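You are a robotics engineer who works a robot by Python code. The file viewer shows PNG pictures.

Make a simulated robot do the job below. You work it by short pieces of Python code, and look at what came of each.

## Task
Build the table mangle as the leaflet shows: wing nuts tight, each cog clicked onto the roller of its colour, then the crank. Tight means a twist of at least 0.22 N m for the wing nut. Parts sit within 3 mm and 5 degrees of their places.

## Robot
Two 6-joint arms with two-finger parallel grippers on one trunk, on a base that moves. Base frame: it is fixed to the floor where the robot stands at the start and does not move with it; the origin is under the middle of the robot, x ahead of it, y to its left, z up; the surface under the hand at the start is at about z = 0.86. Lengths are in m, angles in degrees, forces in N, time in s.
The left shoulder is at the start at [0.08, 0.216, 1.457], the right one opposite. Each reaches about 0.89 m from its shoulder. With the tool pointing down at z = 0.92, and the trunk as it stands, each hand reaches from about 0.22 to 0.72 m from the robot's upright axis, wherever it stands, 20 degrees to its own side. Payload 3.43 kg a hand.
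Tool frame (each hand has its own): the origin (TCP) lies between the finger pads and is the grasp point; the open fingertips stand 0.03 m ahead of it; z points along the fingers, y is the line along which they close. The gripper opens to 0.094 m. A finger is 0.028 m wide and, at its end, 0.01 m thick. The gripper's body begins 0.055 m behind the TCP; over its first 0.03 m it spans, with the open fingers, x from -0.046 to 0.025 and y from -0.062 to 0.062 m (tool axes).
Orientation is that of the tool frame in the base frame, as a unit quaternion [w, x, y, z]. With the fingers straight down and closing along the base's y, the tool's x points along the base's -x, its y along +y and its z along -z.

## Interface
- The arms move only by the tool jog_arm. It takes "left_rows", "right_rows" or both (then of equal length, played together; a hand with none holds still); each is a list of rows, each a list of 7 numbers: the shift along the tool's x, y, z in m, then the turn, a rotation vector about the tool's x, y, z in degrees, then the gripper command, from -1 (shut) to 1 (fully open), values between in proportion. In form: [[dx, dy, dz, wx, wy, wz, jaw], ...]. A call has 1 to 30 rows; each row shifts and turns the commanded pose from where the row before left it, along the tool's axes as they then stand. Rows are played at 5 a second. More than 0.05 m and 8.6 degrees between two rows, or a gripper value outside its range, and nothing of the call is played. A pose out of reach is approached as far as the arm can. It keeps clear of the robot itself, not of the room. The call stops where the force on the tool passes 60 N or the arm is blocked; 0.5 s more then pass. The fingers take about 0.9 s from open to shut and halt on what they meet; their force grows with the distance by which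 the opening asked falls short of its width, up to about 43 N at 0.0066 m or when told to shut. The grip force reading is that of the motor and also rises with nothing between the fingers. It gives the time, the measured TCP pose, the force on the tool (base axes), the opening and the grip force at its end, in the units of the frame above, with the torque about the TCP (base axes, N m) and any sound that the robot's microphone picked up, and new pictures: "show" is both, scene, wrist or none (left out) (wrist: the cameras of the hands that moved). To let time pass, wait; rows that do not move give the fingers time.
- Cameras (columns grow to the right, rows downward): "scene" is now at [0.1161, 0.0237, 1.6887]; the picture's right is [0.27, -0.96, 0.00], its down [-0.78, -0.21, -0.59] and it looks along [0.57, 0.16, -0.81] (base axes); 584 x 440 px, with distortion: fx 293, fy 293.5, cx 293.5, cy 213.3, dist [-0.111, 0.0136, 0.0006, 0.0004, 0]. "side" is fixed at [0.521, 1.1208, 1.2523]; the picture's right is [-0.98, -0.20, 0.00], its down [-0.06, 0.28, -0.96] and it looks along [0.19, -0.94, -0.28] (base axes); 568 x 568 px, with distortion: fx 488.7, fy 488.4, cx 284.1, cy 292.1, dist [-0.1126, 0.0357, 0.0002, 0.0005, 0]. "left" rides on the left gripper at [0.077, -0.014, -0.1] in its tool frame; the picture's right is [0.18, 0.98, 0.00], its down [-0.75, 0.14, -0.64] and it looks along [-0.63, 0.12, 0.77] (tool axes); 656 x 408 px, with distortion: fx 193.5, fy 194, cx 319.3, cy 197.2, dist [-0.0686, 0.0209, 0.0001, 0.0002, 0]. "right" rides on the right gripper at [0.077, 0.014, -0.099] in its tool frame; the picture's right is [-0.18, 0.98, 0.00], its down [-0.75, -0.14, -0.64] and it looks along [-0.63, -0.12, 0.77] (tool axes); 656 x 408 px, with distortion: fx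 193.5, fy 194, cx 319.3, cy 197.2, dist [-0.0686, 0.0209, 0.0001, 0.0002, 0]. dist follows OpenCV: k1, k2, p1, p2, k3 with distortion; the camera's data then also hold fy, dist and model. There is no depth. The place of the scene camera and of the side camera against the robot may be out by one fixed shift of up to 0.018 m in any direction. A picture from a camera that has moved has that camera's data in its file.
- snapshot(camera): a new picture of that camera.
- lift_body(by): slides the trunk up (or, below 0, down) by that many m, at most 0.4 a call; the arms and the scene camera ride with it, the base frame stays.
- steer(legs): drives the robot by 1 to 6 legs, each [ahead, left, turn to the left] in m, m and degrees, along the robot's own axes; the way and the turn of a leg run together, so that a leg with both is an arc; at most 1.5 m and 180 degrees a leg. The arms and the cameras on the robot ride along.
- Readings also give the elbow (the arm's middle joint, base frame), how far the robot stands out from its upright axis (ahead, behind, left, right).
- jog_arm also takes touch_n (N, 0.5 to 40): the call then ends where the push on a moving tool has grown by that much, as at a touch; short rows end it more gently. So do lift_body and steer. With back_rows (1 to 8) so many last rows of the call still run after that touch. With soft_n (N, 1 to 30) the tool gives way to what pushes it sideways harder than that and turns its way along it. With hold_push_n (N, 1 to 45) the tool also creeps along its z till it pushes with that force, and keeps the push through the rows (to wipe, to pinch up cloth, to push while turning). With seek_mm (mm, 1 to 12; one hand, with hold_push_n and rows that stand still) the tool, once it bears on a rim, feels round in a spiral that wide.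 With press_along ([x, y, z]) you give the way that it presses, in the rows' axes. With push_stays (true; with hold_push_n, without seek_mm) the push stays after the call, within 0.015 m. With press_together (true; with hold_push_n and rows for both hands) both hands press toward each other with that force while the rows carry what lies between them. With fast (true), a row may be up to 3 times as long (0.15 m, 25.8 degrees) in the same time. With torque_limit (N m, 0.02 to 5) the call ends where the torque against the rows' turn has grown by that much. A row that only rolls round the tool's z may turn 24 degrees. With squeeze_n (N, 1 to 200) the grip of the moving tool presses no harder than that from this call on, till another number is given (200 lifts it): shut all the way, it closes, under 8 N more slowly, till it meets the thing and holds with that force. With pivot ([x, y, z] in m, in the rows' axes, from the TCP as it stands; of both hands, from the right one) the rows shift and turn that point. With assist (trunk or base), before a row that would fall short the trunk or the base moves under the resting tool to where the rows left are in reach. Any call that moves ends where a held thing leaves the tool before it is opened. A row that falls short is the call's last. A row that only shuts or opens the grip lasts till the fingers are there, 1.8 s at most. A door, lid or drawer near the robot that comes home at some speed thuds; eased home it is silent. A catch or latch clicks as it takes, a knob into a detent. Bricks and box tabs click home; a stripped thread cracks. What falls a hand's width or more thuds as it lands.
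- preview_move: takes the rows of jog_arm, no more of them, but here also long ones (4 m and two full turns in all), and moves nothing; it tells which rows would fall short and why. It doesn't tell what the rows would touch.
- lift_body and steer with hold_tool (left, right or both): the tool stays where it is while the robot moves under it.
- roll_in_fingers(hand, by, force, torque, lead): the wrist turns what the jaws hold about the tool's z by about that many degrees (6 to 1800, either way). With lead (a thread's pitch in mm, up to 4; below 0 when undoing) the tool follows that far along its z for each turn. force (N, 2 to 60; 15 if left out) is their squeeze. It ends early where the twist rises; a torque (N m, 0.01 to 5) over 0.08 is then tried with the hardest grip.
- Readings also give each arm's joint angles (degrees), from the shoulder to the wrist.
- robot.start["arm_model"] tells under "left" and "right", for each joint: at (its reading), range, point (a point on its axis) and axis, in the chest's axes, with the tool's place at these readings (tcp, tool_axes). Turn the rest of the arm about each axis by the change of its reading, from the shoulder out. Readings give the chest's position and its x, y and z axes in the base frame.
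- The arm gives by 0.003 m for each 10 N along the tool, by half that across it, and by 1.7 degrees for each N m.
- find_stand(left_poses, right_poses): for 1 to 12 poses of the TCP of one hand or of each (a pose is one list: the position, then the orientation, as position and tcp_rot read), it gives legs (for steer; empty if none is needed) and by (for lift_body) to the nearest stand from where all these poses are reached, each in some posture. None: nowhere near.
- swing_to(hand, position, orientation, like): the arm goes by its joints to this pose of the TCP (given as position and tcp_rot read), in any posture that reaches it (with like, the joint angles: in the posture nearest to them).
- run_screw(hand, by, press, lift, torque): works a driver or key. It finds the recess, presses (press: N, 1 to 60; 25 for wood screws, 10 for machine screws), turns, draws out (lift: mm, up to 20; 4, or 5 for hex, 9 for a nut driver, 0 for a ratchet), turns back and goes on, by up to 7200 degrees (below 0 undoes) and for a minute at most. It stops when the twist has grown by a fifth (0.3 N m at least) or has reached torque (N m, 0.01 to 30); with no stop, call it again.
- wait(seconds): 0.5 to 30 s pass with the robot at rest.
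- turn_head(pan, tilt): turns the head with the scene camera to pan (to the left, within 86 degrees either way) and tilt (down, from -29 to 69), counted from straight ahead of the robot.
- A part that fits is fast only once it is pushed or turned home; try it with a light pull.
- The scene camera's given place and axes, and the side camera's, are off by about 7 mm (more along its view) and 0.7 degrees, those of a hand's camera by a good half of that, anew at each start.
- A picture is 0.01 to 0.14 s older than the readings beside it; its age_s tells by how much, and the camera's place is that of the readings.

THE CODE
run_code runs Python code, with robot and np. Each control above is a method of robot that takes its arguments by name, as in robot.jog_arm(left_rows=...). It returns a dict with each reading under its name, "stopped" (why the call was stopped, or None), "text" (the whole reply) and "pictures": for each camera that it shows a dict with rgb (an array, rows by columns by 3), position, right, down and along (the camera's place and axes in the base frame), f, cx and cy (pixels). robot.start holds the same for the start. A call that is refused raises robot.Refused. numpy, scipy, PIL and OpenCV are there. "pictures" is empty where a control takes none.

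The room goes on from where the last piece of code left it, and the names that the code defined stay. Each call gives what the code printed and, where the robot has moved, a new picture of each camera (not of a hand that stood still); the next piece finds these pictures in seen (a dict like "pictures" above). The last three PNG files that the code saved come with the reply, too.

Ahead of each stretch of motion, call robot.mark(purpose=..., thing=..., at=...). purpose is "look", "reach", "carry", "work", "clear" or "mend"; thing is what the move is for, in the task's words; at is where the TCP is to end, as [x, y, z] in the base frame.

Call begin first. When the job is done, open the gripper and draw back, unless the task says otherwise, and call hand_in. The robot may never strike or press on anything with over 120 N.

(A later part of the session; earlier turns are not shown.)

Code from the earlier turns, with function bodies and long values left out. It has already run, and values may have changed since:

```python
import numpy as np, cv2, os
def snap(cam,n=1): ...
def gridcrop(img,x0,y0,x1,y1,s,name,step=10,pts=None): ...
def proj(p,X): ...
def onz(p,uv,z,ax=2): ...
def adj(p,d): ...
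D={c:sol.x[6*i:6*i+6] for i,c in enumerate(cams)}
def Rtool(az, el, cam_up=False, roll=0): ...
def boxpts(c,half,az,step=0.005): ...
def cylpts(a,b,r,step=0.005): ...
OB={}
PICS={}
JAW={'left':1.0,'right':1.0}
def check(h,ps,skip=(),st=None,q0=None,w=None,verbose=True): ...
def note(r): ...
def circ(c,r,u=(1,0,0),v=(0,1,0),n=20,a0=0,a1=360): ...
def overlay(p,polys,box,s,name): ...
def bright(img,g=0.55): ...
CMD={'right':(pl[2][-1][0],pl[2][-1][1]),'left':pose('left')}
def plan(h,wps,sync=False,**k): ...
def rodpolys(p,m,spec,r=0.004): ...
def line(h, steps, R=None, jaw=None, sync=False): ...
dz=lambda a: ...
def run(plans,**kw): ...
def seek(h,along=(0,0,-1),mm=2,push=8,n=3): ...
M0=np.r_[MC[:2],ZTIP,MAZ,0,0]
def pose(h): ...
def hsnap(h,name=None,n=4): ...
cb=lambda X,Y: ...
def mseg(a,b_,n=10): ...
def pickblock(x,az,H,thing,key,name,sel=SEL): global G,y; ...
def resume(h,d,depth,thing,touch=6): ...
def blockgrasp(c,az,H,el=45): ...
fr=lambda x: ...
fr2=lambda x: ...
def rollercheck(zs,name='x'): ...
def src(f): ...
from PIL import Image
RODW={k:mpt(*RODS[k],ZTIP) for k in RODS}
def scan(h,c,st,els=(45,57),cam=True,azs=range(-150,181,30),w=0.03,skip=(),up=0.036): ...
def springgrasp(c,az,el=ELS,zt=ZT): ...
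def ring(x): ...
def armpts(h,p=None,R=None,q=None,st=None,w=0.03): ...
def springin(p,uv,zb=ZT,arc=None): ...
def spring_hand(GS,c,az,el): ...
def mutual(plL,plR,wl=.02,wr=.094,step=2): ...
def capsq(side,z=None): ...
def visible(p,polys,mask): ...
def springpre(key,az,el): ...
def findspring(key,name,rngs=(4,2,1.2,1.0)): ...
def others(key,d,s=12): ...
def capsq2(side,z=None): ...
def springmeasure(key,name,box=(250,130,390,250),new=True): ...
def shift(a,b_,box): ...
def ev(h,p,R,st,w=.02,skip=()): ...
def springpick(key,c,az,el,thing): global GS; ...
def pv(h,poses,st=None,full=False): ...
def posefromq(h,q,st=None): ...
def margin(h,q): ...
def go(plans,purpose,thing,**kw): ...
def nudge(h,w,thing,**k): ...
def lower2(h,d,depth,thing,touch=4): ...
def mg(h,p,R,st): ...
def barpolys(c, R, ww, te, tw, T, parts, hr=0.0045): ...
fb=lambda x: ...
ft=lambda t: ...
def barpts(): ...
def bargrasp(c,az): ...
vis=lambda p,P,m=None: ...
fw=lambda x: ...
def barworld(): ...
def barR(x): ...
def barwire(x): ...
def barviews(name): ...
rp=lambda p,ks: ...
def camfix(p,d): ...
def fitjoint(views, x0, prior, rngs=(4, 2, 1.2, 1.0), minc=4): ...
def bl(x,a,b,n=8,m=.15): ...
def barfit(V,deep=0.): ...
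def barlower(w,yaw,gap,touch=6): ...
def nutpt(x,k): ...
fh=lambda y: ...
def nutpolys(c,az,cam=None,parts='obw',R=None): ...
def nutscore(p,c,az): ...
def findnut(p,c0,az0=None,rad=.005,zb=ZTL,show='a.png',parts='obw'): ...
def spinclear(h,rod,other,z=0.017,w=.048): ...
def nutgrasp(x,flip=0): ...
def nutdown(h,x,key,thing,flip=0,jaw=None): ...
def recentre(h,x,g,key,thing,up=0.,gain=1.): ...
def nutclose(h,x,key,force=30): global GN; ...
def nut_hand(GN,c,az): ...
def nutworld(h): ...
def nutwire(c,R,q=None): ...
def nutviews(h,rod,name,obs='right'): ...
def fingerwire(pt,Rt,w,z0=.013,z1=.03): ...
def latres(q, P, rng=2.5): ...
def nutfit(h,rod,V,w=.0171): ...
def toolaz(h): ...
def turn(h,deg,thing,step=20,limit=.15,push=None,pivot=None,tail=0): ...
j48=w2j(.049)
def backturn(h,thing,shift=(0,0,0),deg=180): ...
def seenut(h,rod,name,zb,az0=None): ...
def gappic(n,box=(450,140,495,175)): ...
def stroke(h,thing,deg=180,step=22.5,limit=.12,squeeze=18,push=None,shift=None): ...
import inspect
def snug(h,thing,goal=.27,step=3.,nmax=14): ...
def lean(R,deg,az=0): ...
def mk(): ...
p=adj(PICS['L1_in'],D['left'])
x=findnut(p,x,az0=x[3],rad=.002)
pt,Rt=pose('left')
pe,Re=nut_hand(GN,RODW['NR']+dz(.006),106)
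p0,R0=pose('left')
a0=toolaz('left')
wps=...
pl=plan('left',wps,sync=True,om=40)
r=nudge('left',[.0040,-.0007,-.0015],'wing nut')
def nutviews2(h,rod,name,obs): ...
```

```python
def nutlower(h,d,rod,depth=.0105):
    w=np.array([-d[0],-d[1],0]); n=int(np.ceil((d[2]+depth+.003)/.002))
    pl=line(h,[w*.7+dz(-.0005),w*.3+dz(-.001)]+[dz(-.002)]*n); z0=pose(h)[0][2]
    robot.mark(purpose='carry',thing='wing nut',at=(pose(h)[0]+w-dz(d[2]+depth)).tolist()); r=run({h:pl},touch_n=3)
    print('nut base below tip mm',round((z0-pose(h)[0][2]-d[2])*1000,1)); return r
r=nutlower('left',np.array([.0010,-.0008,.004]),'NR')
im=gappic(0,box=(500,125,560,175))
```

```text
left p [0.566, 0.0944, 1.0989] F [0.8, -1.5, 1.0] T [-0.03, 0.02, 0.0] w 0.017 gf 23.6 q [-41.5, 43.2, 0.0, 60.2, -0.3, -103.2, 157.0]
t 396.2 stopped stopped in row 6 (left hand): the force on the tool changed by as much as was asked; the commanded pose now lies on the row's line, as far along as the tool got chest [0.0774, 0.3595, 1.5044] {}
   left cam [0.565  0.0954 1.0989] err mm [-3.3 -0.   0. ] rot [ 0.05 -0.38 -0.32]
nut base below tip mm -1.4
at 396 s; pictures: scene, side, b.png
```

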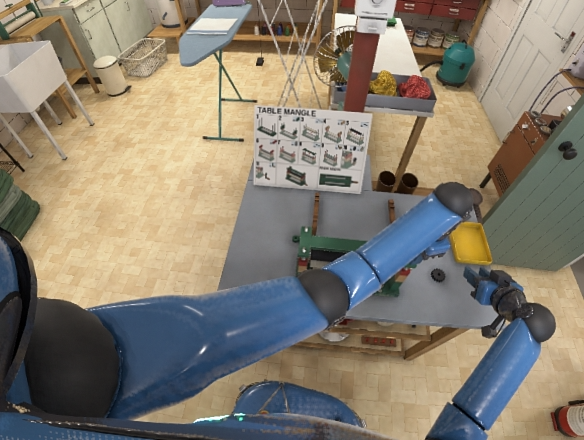

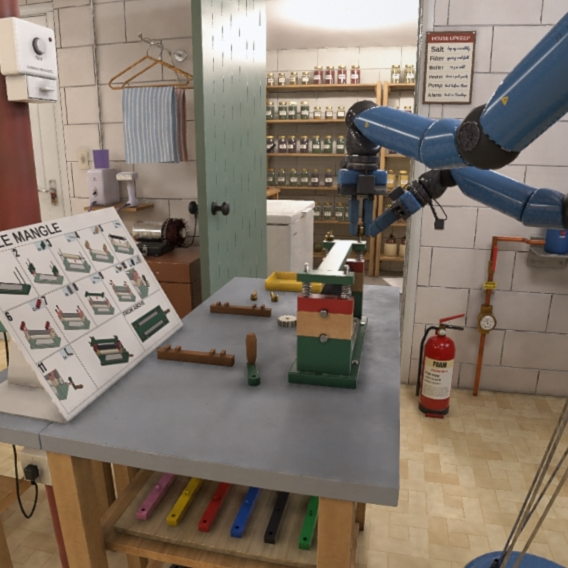

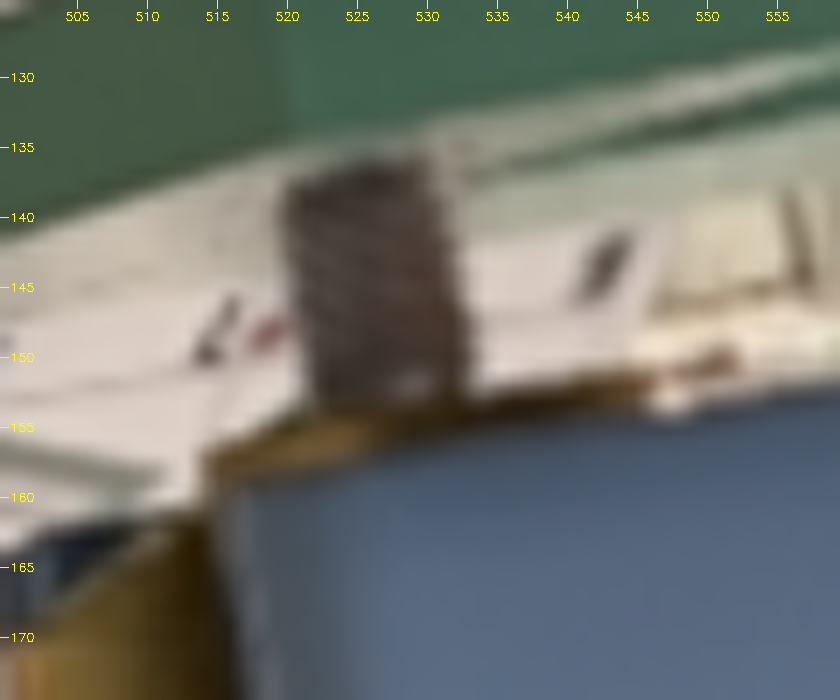

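```python
w=np.array([.0008,-.0008,0]); pl=line('left',[w*.6+dz(.0005),w*.4,dz(-.001)]+[dz(-.002)]*7); z0=pose('left')[0][2]
robot.mark(purpose='carry',thing='wing nut',at=(pose('left')[0]+w-dz(.0105)).tolist()); r=run({'left':pl},touch_n=3); print('sank',(z0-pose('left')[0][2])*1000)
im=gappic(0,box=(500,125,560,175))
```

```text
left p [0.5655, 0.0943, 1.0987] F [0.2, -0.1, 0.8] T [0.01, 0.0, 0.03] w 0.017 gf 23.7 q [-41.4, 43.5, 0.0, 59.7, -0.4, -103.1, 156.9]
t 397.7 stopped stopped in row 5 (left hand): the force on the tool changed by as much as was asked; the commanded pose now lies on the row's line, as far along as the tool got chest [0.0773, 0.3594, 1.5043] {}
   left cam [0.5662 0.0953 1.0988] err mm [-2.9  0.6  0. ] rot [ 0.17 -0.35 -0.29]
sank 0.09246896025150164
at 398 s; pictures: scene, side, b.png
```

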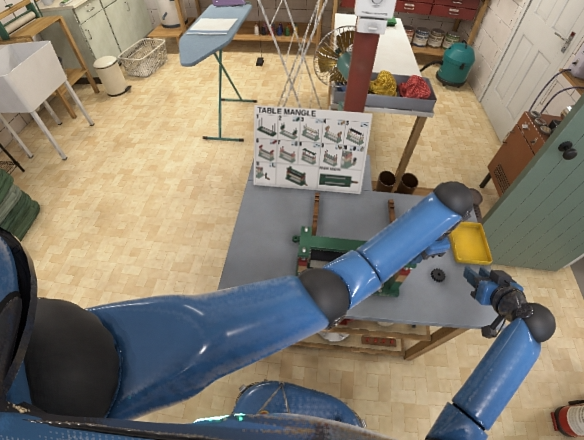

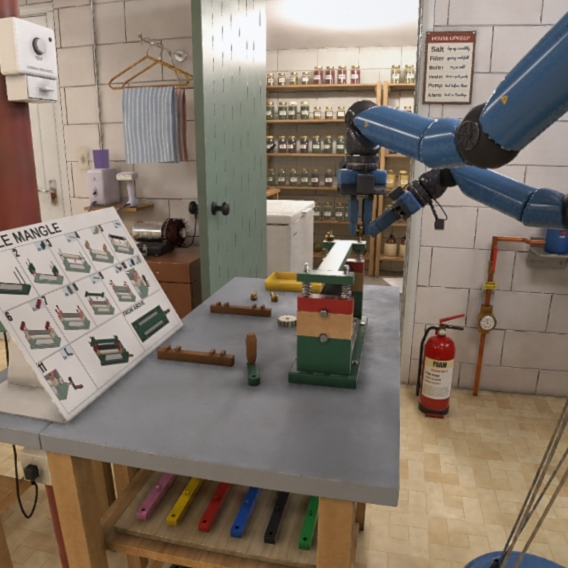

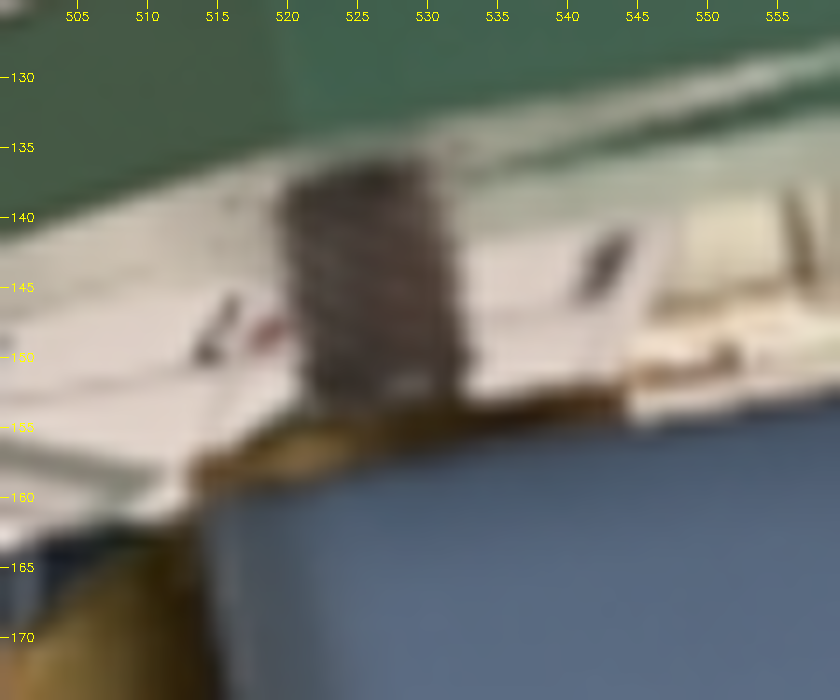

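```python
V=nutviews2('left','NR','L1_hover3','right')
q=V['hand']; gridcrop(bright(q['rgb'],.7),220,90,350,210,8,'c.png',step=10)
```

```text
nut base - tip by pose mm [ 1.1  -0.03  0.77]
side px per mm x,y,z [[-0.47, -0.02], [-0.02, 0.08], [0.02, -0.47]]
obs px per mm x,y,z [[-1.23, 0.27], [1.34, -0.22], [0.21, 1.23]]
at 398 s; pictures: b.png, a.png, c.png
```

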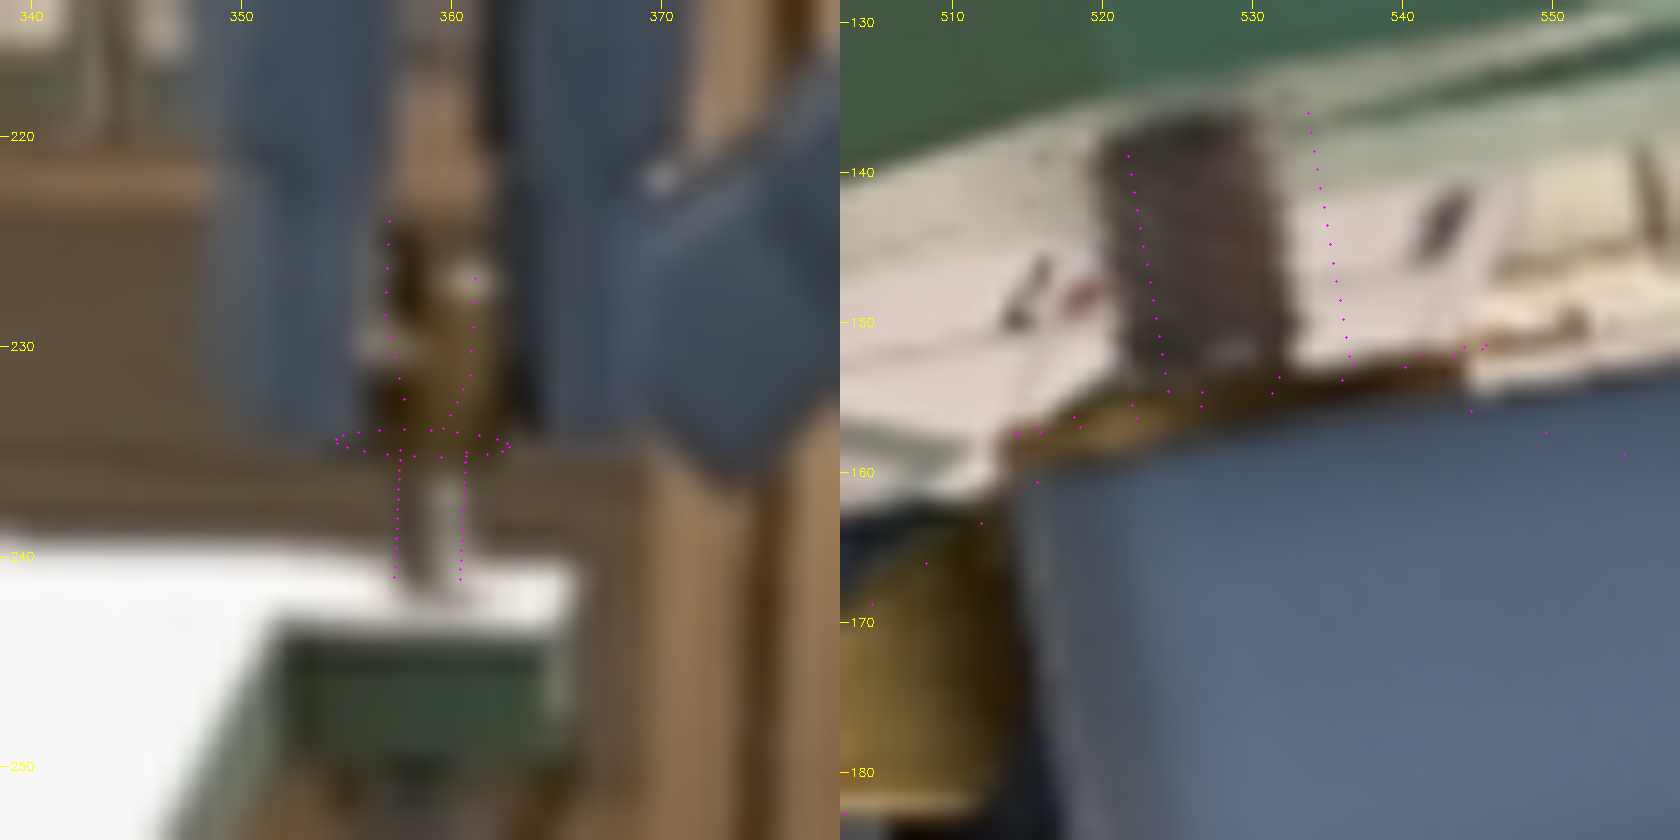

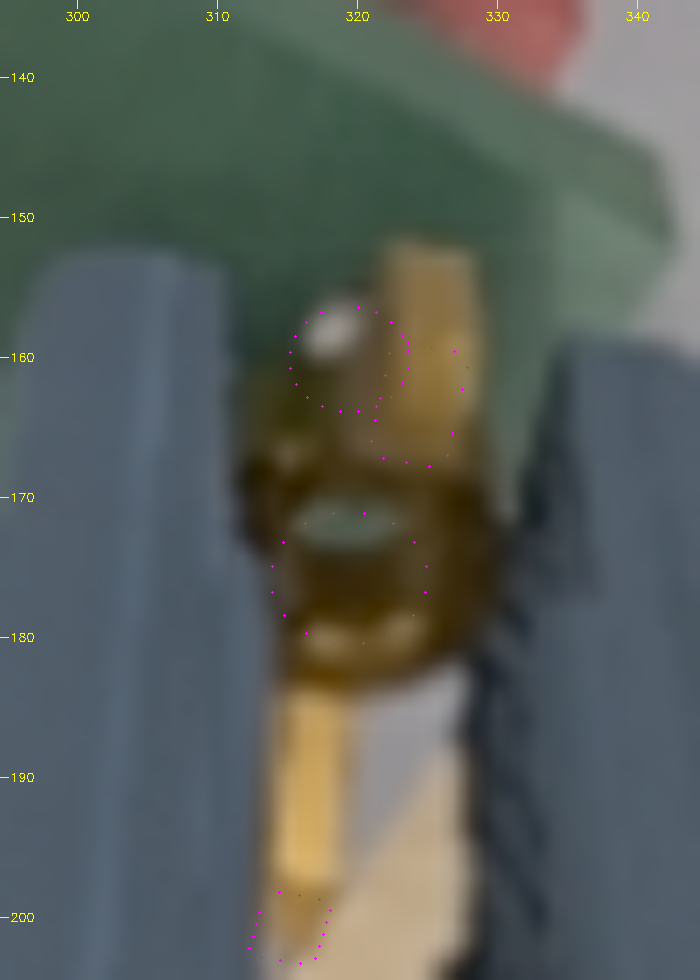

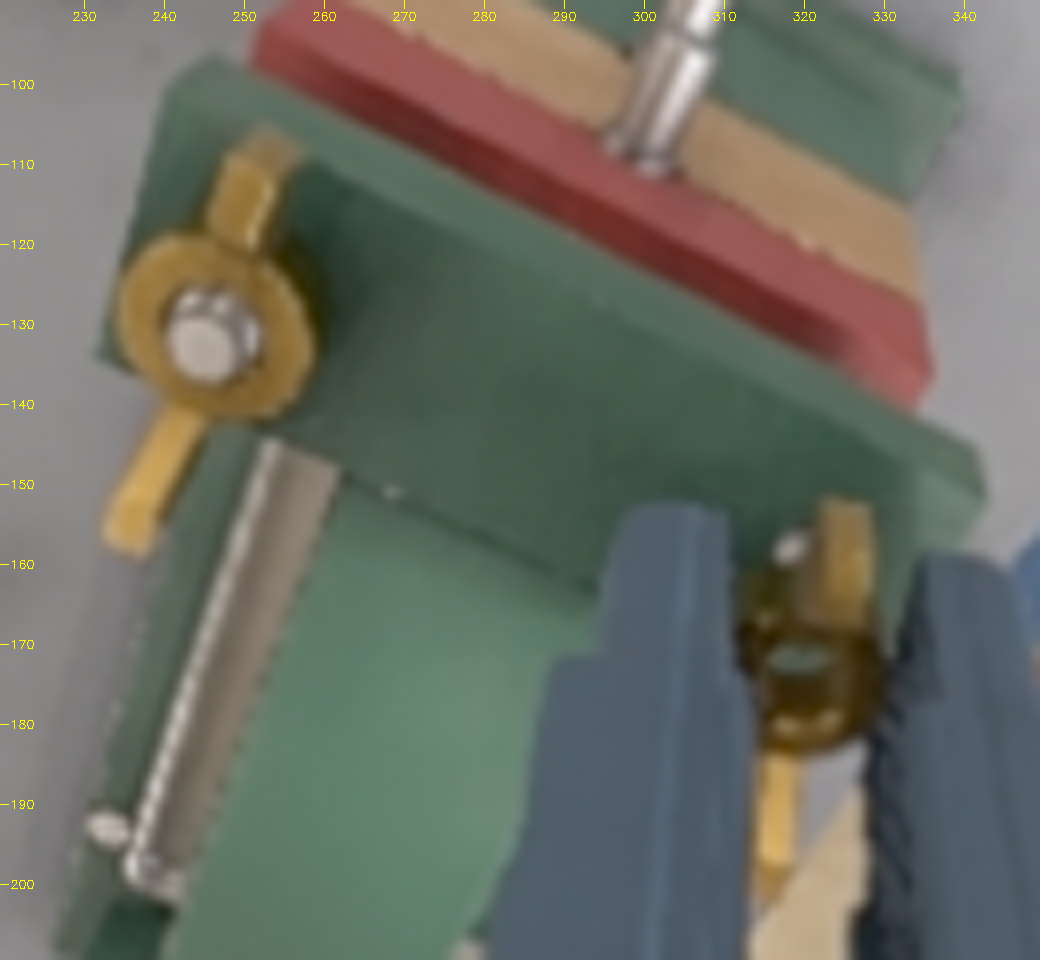

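```python
w=np.array([.0001,-.0010,0]); pl=line('left',[w*.6+dz(.0008),w*.4,dz(-.001)]+[dz(-.002)]*7); z0=pose('left')[0][2]
robot.mark(purpose='carry',thing='wing nut',at=(pose('left')[0]+w-dz(.0105)).tolist()); r=run({'left':pl},touch_n=3); print('sank',(z0-pose('left')[0][2])*1000)
im=gappic(0,box=(500,125,560,175))
```

```text
left p [0.5665, 0.0931, 1.0982] F [-0.4, 0.3, -0.5] T [0.03, 0.01, 0.04] w 0.017 gf 23.3 q [-41.5, 43.8, 0.0, 59.2, -0.4, -102.9, 157.1]
t 399.3 stopped stopped in row 5 (left hand): the force on the tool changed by as much as was asked; the commanded pose now lies on the row's line, as far along as the tool got chest [0.0776, 0.3593, 1.5044] {}
   left cam [0.5662 0.0937 1.0989] err mm [-3. -0.  0.] rot [ 0.21 -0.32 -0.27]
sank -0.086716694660538
at 399 s; pictures: scene, side, b.png
```

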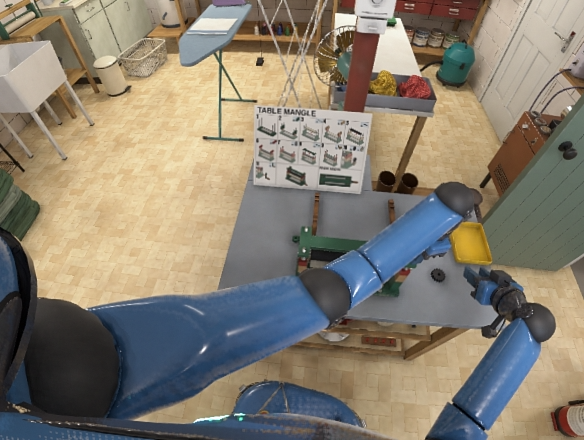

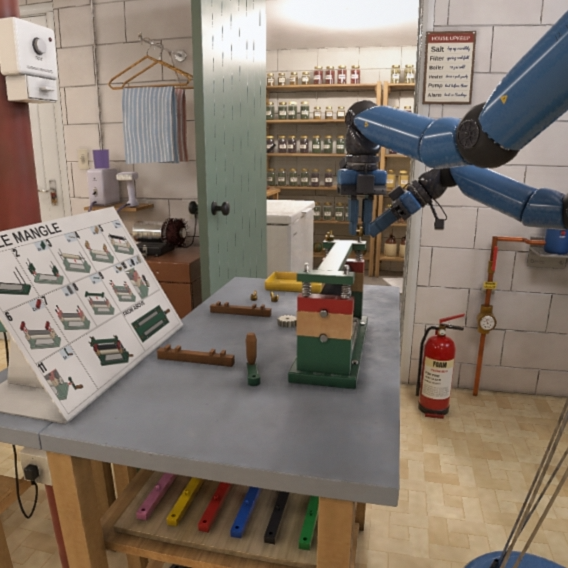

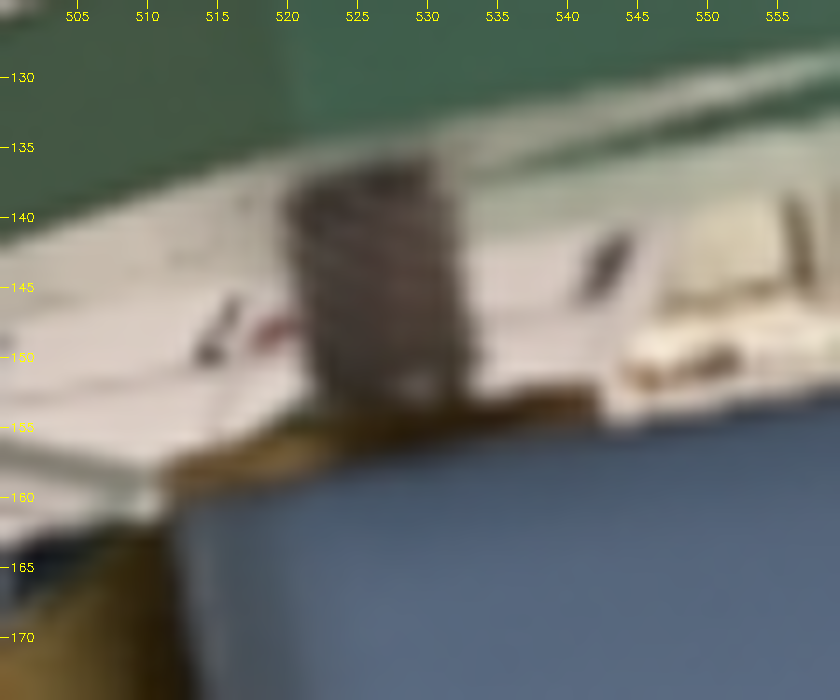

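```python
V4=nutviews2('left','NR','L1_hover4','right')
P1=PICS['L1_hover_V']['hand']; P4=V4['hand']
ims=[]
for P,box in ((P1,(228,114,256,142)),(P1,(302,143,330,171)),(P4,(232,118,260,146)),(P4,(305,146,333,174))):
    gridcrop(bright(P['rgb'],.85),*box,20,'c.png',step=2); ims.append(np.array(Image.open('c.png')))
Image.fromarray(np.vstack([np.hstack(ims[:2]),np.hstack(ims[2:])])).save('c.png')
```

```text
nut base - tip by pose mm [ 1.06 -1.59  0.86]
side px per mm x,y,z [[-0.47, -0.02], [-0.02, 0.08], [0.02, -0.47]]
obs px per mm x,y,z [[-1.24, 0.27], [1.34, -0.22], [0.21, 1.23]]
at 399 s; pictures: b.png, a.png, c.png
```

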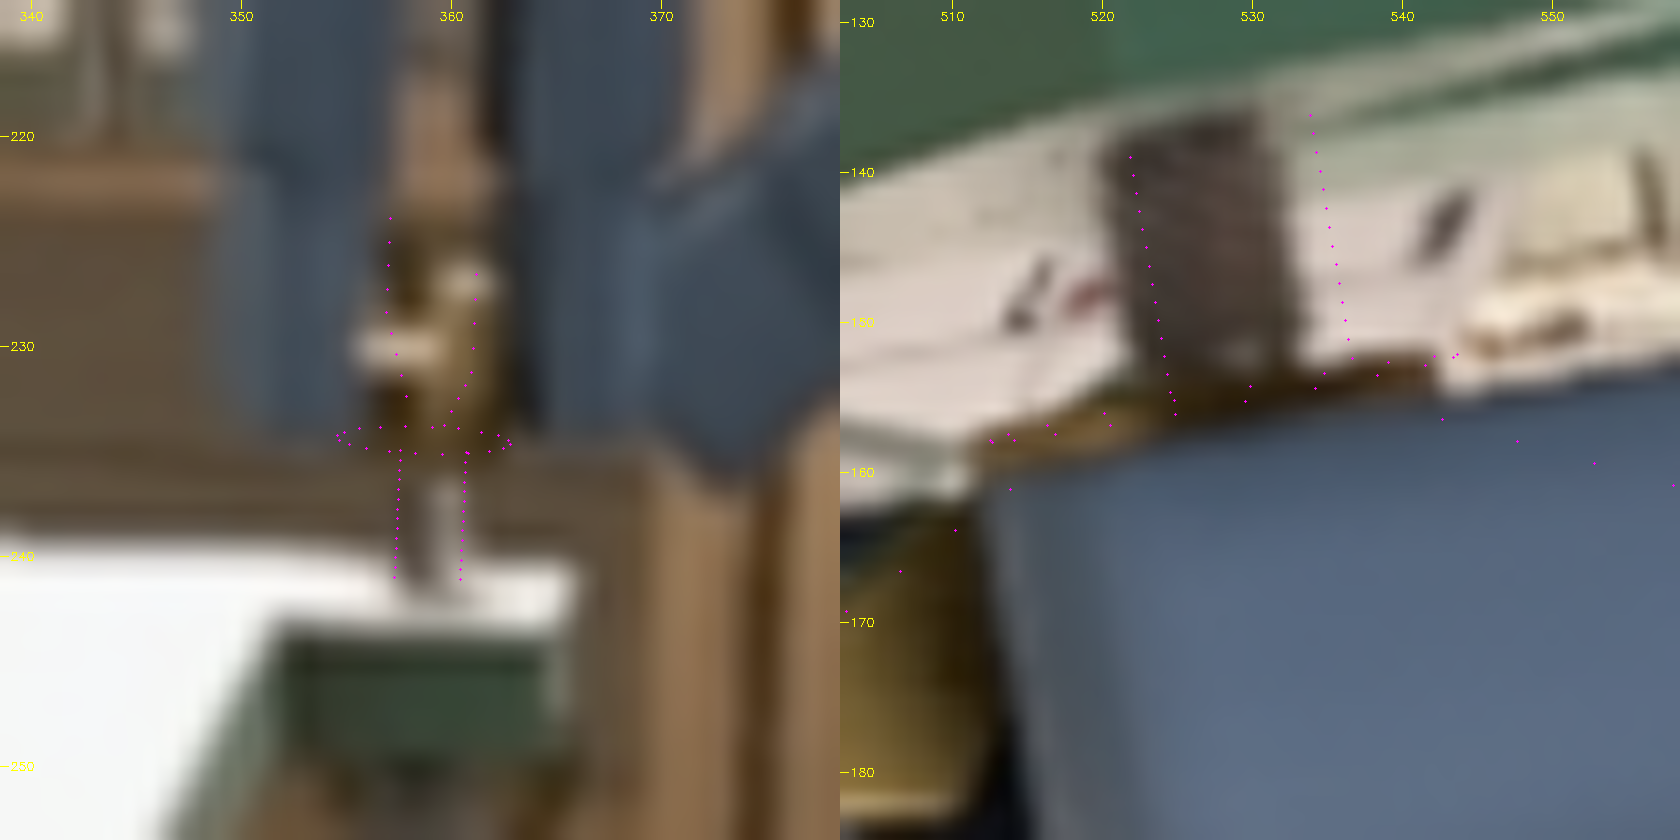

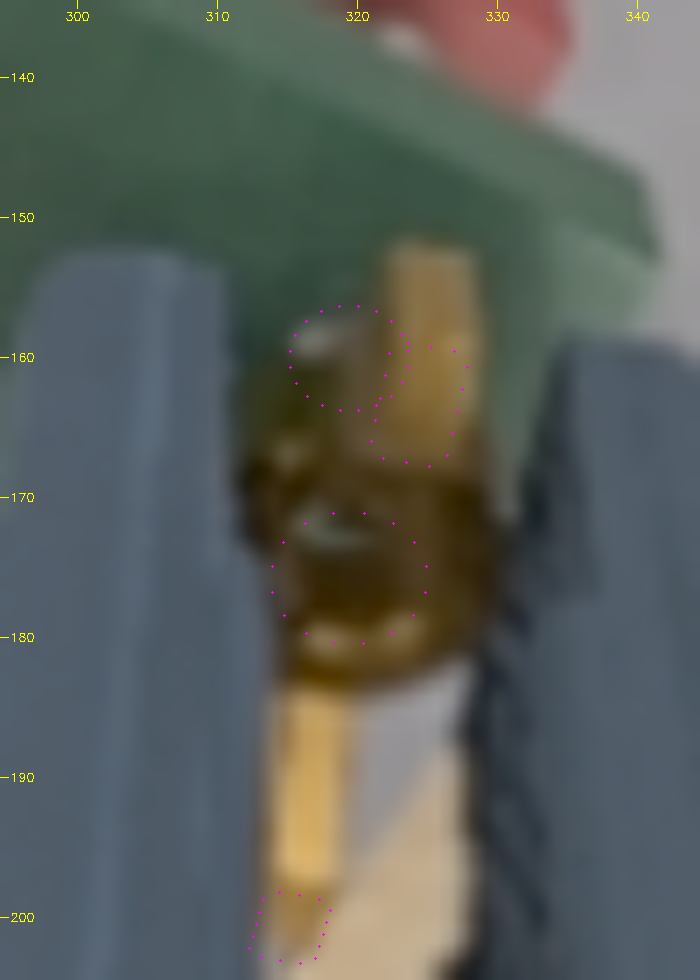

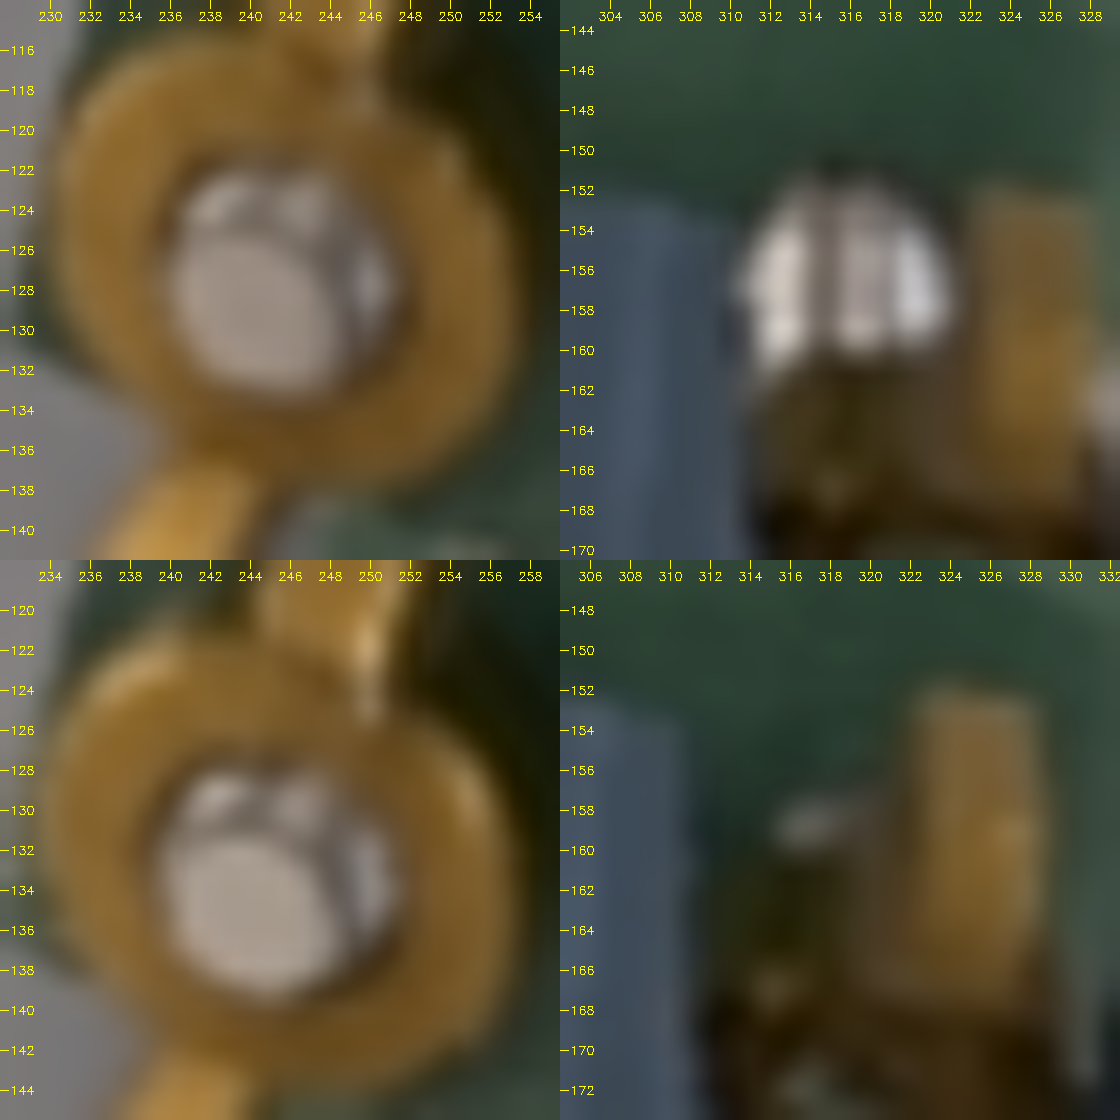

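```python
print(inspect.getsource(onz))
f1=onz(P1,[[240.4,129.0]],1.0645); f4=onz(P4,[[244.1,135.2]],1.0645); print('FR',f1,f4,RODW['FR'])
for zb in (1.050,1.051,1.052):
    e=np.ravel(onz(P1,[[315.9,151.4]],zb)); cdir=(P1['position']-e)*[1,1,0]; cdir/=np.linalg.norm(cdir); nr=e-.004*cdir
    nr4=nr+np.ravel(f4-f1); c,R=nutworld('left'); print(zb,'NR',nr,'dist',np.linalg.norm((nr-np.ravel(f1))[:2]),'nut-rod',((c-nr4)[:2]*1000).round(2))
print(RODW['NR'], np.linalg.norm(RODW['NR']-RODW['FR']))
```

```text
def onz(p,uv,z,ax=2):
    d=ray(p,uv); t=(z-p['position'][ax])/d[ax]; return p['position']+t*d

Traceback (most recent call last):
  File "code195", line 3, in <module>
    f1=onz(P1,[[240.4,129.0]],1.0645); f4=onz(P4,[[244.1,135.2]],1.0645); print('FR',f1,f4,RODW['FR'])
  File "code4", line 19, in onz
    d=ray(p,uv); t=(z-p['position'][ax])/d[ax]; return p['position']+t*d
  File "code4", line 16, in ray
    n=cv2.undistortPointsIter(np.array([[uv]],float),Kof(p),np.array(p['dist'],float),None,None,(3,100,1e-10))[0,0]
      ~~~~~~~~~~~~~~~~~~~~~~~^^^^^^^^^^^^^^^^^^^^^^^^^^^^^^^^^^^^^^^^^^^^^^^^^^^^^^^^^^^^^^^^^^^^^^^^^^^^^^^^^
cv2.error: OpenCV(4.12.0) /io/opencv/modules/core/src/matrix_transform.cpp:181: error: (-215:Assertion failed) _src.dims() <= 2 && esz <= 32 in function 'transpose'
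at 399 s; pictures: none, as the robot has not moved
```

```python
f1=onz(P1,[240.4,129.0],1.0645); f4=onz(P4,[244.1,135.2],1.0645); print('FR',f1,f4,RODW['FR'])
for zb in (1.050,1.051,1.052):
    e=onz(P1,[315.9,151.4],zb); cdir=(P1['position']-e)*[1,1,0]; cdir/=np.linalg.norm(cdir); nr=e-.004*cdir
    nr4=nr+(f4-f1); c,R=nutworld('left'); print(zb,'NR',nr,'dist',np.linalg.norm((nr-f1)[:2]),'nut-rod',((c-nr4)[:2]*1000).round(2))
print(RODW['NR'], np.linalg.norm(RODW['NR']-RODW['FR']))
```

```text
FR [0.6276 0.0922 1.0645] [0.6282 0.093  1.0645] [0.6291 0.0936 1.0645]
1.05 NR [0.565 0.094 1.05 ] dist 0.0625879538535785 nut-rod [ 0.63 -1.14]
1.051 NR [0.5652 0.0935 1.051 ] dist 0.062372598251755784 nut-rod [ 0.42 -0.68]
1.052 NR [0.5654 0.0931 1.052 ] dist 0.06216053090309165 nut-rod [ 0.22 -0.22]
[0.5652 0.0952 1.0645] 0.06399999999999992
at 399 s; pictures: none, as the robot has not moved
```

```python
z0=pose('left')[0][2]; robot.mark(purpose='carry',thing='wing nut',at=(pose('left')[0]-dz(.0105)).tolist())
r=seek('left',mm=1.5,push=4,n=3); CMD['left']=pose('left'); print('sank',(z0-pose('left')[0][2])*1000)
im=gappic(0,box=(500,125,560,175))
```

```text
left p [0.5657, 0.0948, 1.0881] F [-0.6, 0.0, 0.4] T [0.03, -0.02, -0.01] w 0.017 gf 24.1 q [-41.4, 43.7, 0.0, 57.5, 0.1, -101.4, 157.0]
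t 402.5 stopped stopped in row 3 (left hand): it sank and bears again, or is held from two sides; the commanded pose is now the measured one chest [0.0772, 0.3596, 1.5043] {'left_mean force': [-0.93, 0.95, 1.83], 'right_mean force': [-0.11, 0.04, 0.15], 'the left tool went since the first touch': [-0.0004, 0.0005, -0.0096]}
   left cam [0.5652 0.0949 1.0886] err mm [ -4.    1.2 -10.3] rot [ 0.17  0.19 -0.28]
sank 10.33062057364642
at 403 s; pictures: scene, left, side, b.png
```

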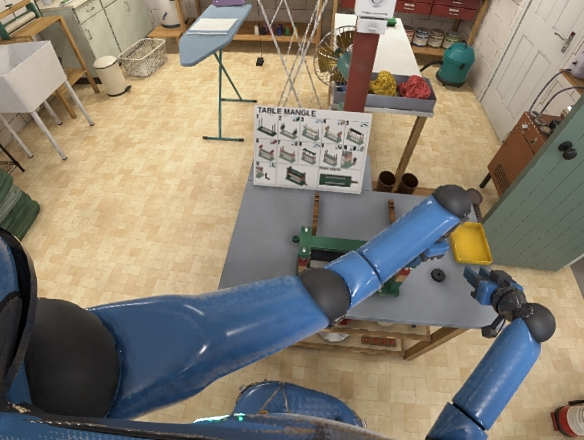

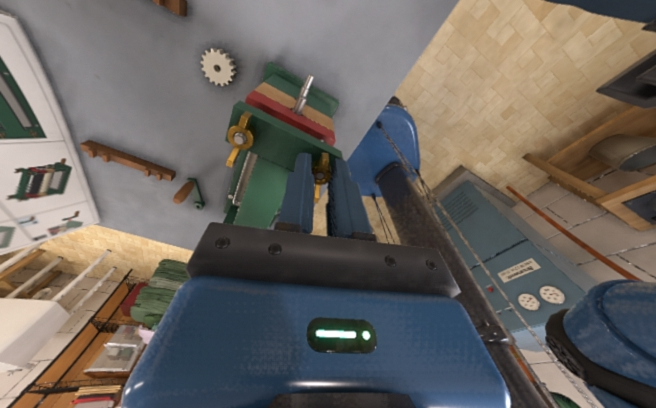

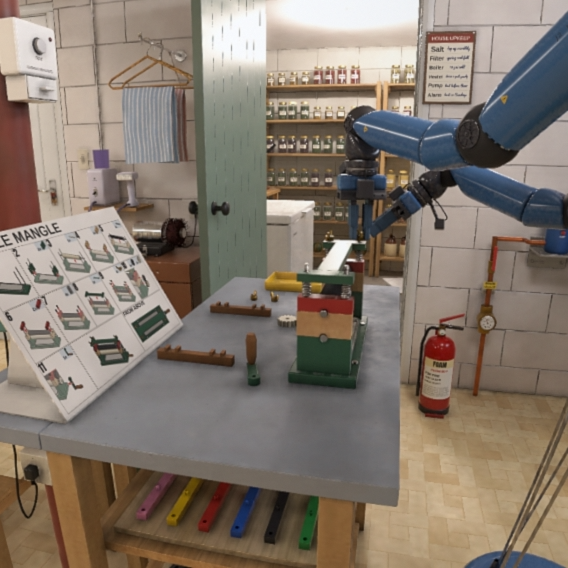

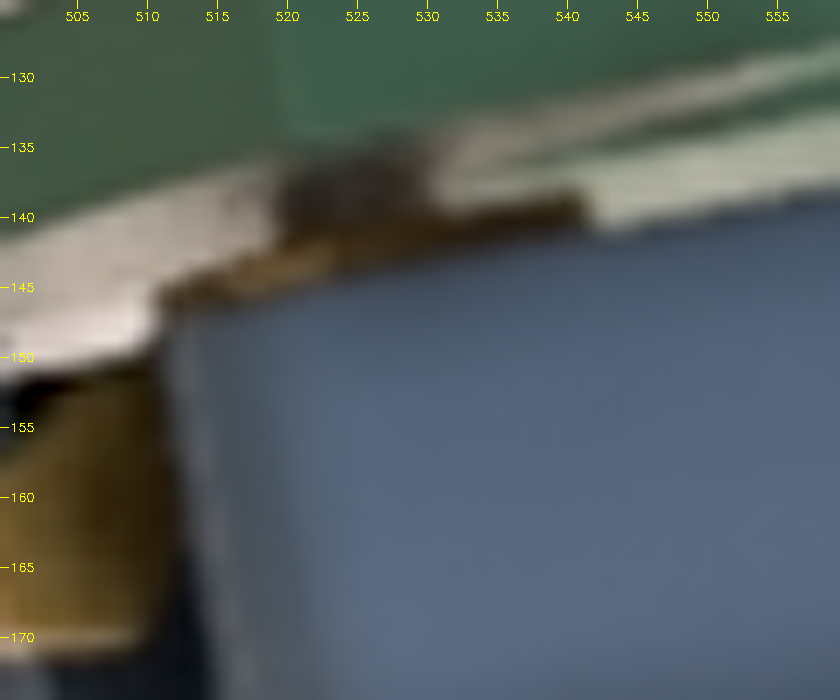

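```python
r=turn('left',300,'wing nut',push=3,pivot=[0,0,0.0])
x,g=seenut('left','NR','L1_s1',pose('left')[0][2]-0.0333)
im=gappic(0,box=(500,125,560,175))
```

```text
left p [0.5652, 0.0939, 1.0866] F [-0.6, 0.1, 3.4] T [0.02, 0.01, 0.04] w 0.017 gf 23.7 q [-41.4, 43.7, 0.0, 57.2, -0.1, -101.1, -143.0]
t 406.3 stopped None chest [0.0769, 0.3598, 1.5044] {}
   turned 300.0 sank mm 1.36 pose [0.5658 0.0949 1.0872]
fit [  0.5662   0.0947   1.0539 166.0929] n 50 med res px 0.31 sd [0.0001 0.0001 0.0001 0.1964]
nut base in tool mm [ 0.53  0.2  33.36] wing angle 0.5
at 406 s; pictures: scene, left, side, a.png, b.png
```

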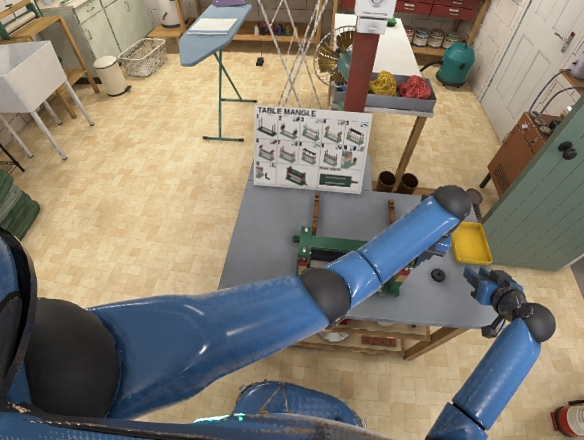

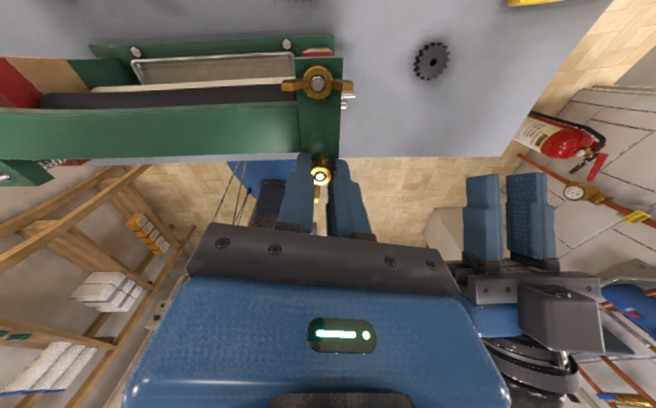

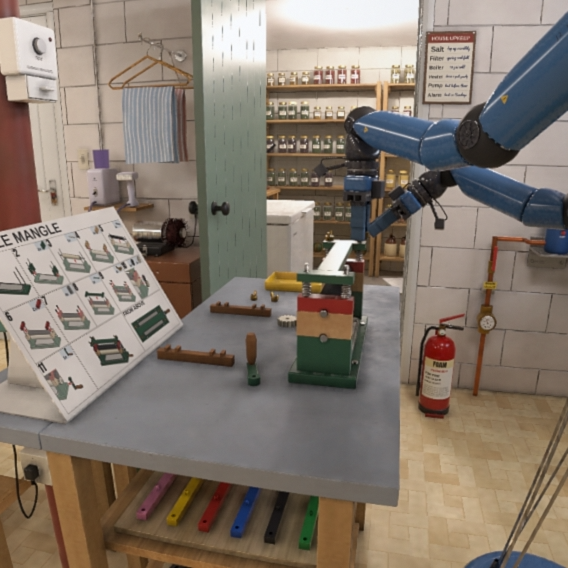

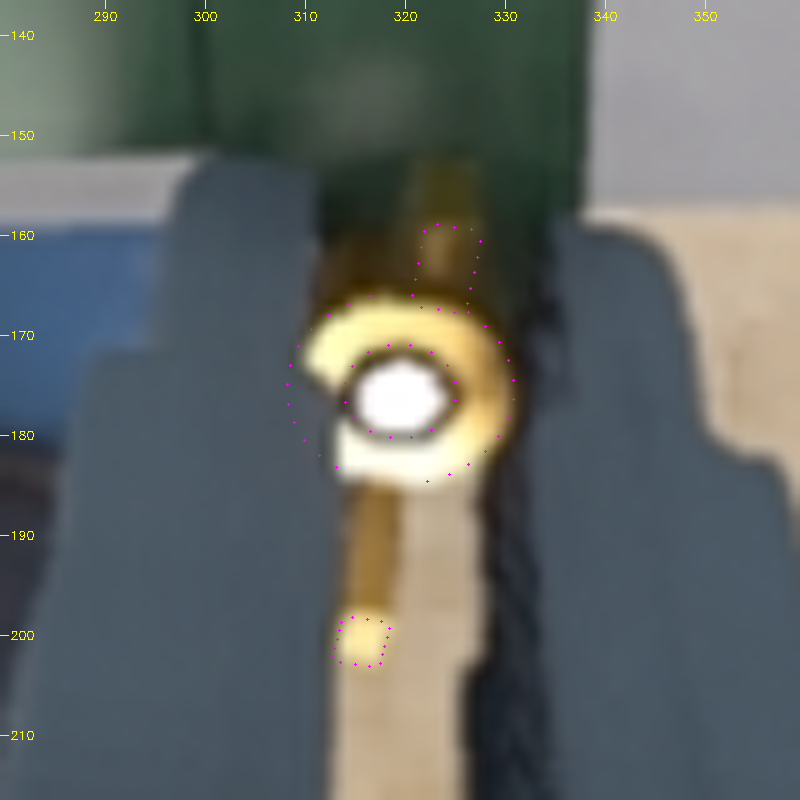

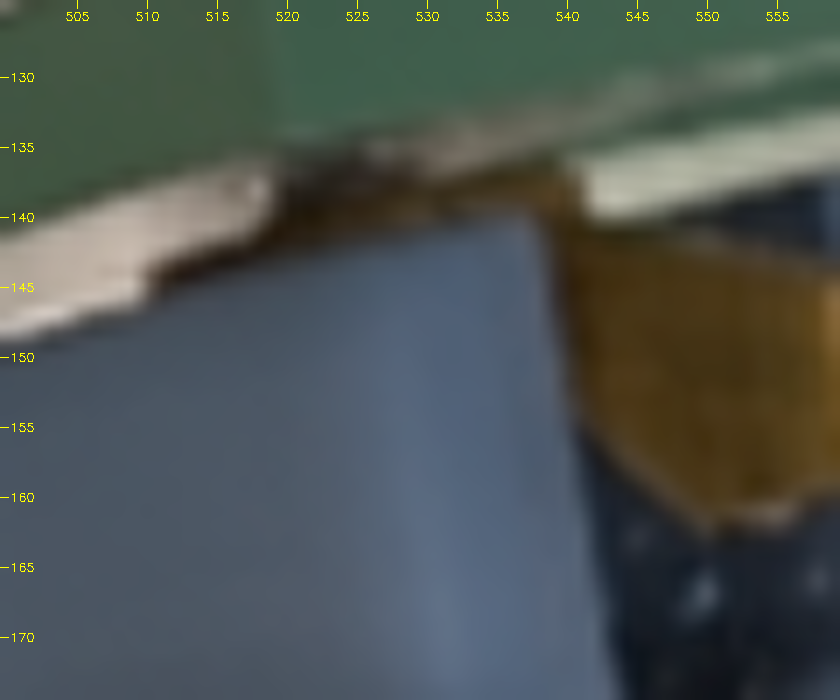

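```python
def backturn(h,thing,shift=(0,0,0),deg=180):
    R=pose(h)[1]; n=int(np.ceil(deg/23)); s=R.T@np.array(shift,float)
    rows=[[0,0,0,0,0,0,j48]]+[[0,0,0,0,0,-deg/n,j48]]*n
    if np.abs(s).max()>0:
        # the shift rides on the first row of the turn back (short enough to keep that row's limit)
        rows=[[0,0,0,0,0,0,j48],[*map(float,s),0,0,-8,j48]]+[[0,0,0,0,0,-(deg-8)/n,j48]]*n
    robot.mark(purpose='work',thing=thing,at=(pose(h)[0]+shift).tolist()); r=note(robot.jog_arm(**{h+'_rows':rows})); JAW[h]=j48; CMD[h]=pose(h)
    print('back',CMD[h][0],r[h+'_joint angles'][6],r['stopped']); return r
for i in range(3):
    r=backturn('left','wing nut',shift=(0,0,0) if i==0 else (0,0,-.0007))
    if r['stopped']: break
    r=stroke('left','wing nut')
    if r['stopped'] or r['left_grip_width']<.0165: break
x,g=seenut('left','NR','L1_s2',1.052)
im=gappic(0,box=(500,125,560,175))
```

```text
back [0.5656 0.0941 1.0853] 37.1 None
closed 0.0171 15.2 [-0.04, 0.2, 0.02]
left p [0.566, 0.0941, 1.0856] F [-1.4, 0.2, 0.0] T [0.01, 0.01, 0.02] w 0.0171 gf 14.9 q [-41.4, 43.9, 0.0, 56.6, 0.1, -101.0, -143.3]
t 413.8 stopped None chest [0.0772, 0.3595, 1.5044] {}
   turned 180.4 sank mm -0.07 pose [0.5654 0.0945 1.0861]
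back [0.5657 0.0937 1.085 ] 37.4 None
closed 0.017 14.8 [-0.06, -0.03, 0.14]
left p [0.5633, 0.0942, 1.084] F [-0.2, 1.9, 1.2] T [0.06, 0.05, -0.03] w 0.0169 gf 16.0 q [-41.5, 44.0, 0.0, 56.2, -0.1, -100.8, -143.2]
t 421.0 stopped None chest [0.0774, 0.3608, 1.5041] {}
   turned 180.1 sank mm 1.25 pose [0.5647 0.0948 1.0841]
back [0.5654 0.0941 1.083 ] 37.0 None
closed 0.0167 15.1 [-0.05, 0.15, 0.32]
left p [0.5651, 0.0936, 1.0836] F [-2.5, 3.7, 0.9] T [-0.02, 0.0, 0.04] w 0.0162 gf 16.2 q [-41.5, 44.0, 0.0, 56.0, -0.1, -100.5, -143.0]
t 428.4 stopped None chest [0.0763, 0.3606, 1.5047] {}
   turned 180.1 sank mm 0.34 pose [0.5646 0.0942 1.0837]
fit [  0.5646   0.0929   1.052  180.215 ] n 33 med res px 0.30 sd [0.0001 0.0001 0.0001 0.265 ]
nut base in tool mm [ 0.55  1.53 31.73] wing angle 14.6
at 428 s; pictures: scene, left, side, a.png, b.png
```

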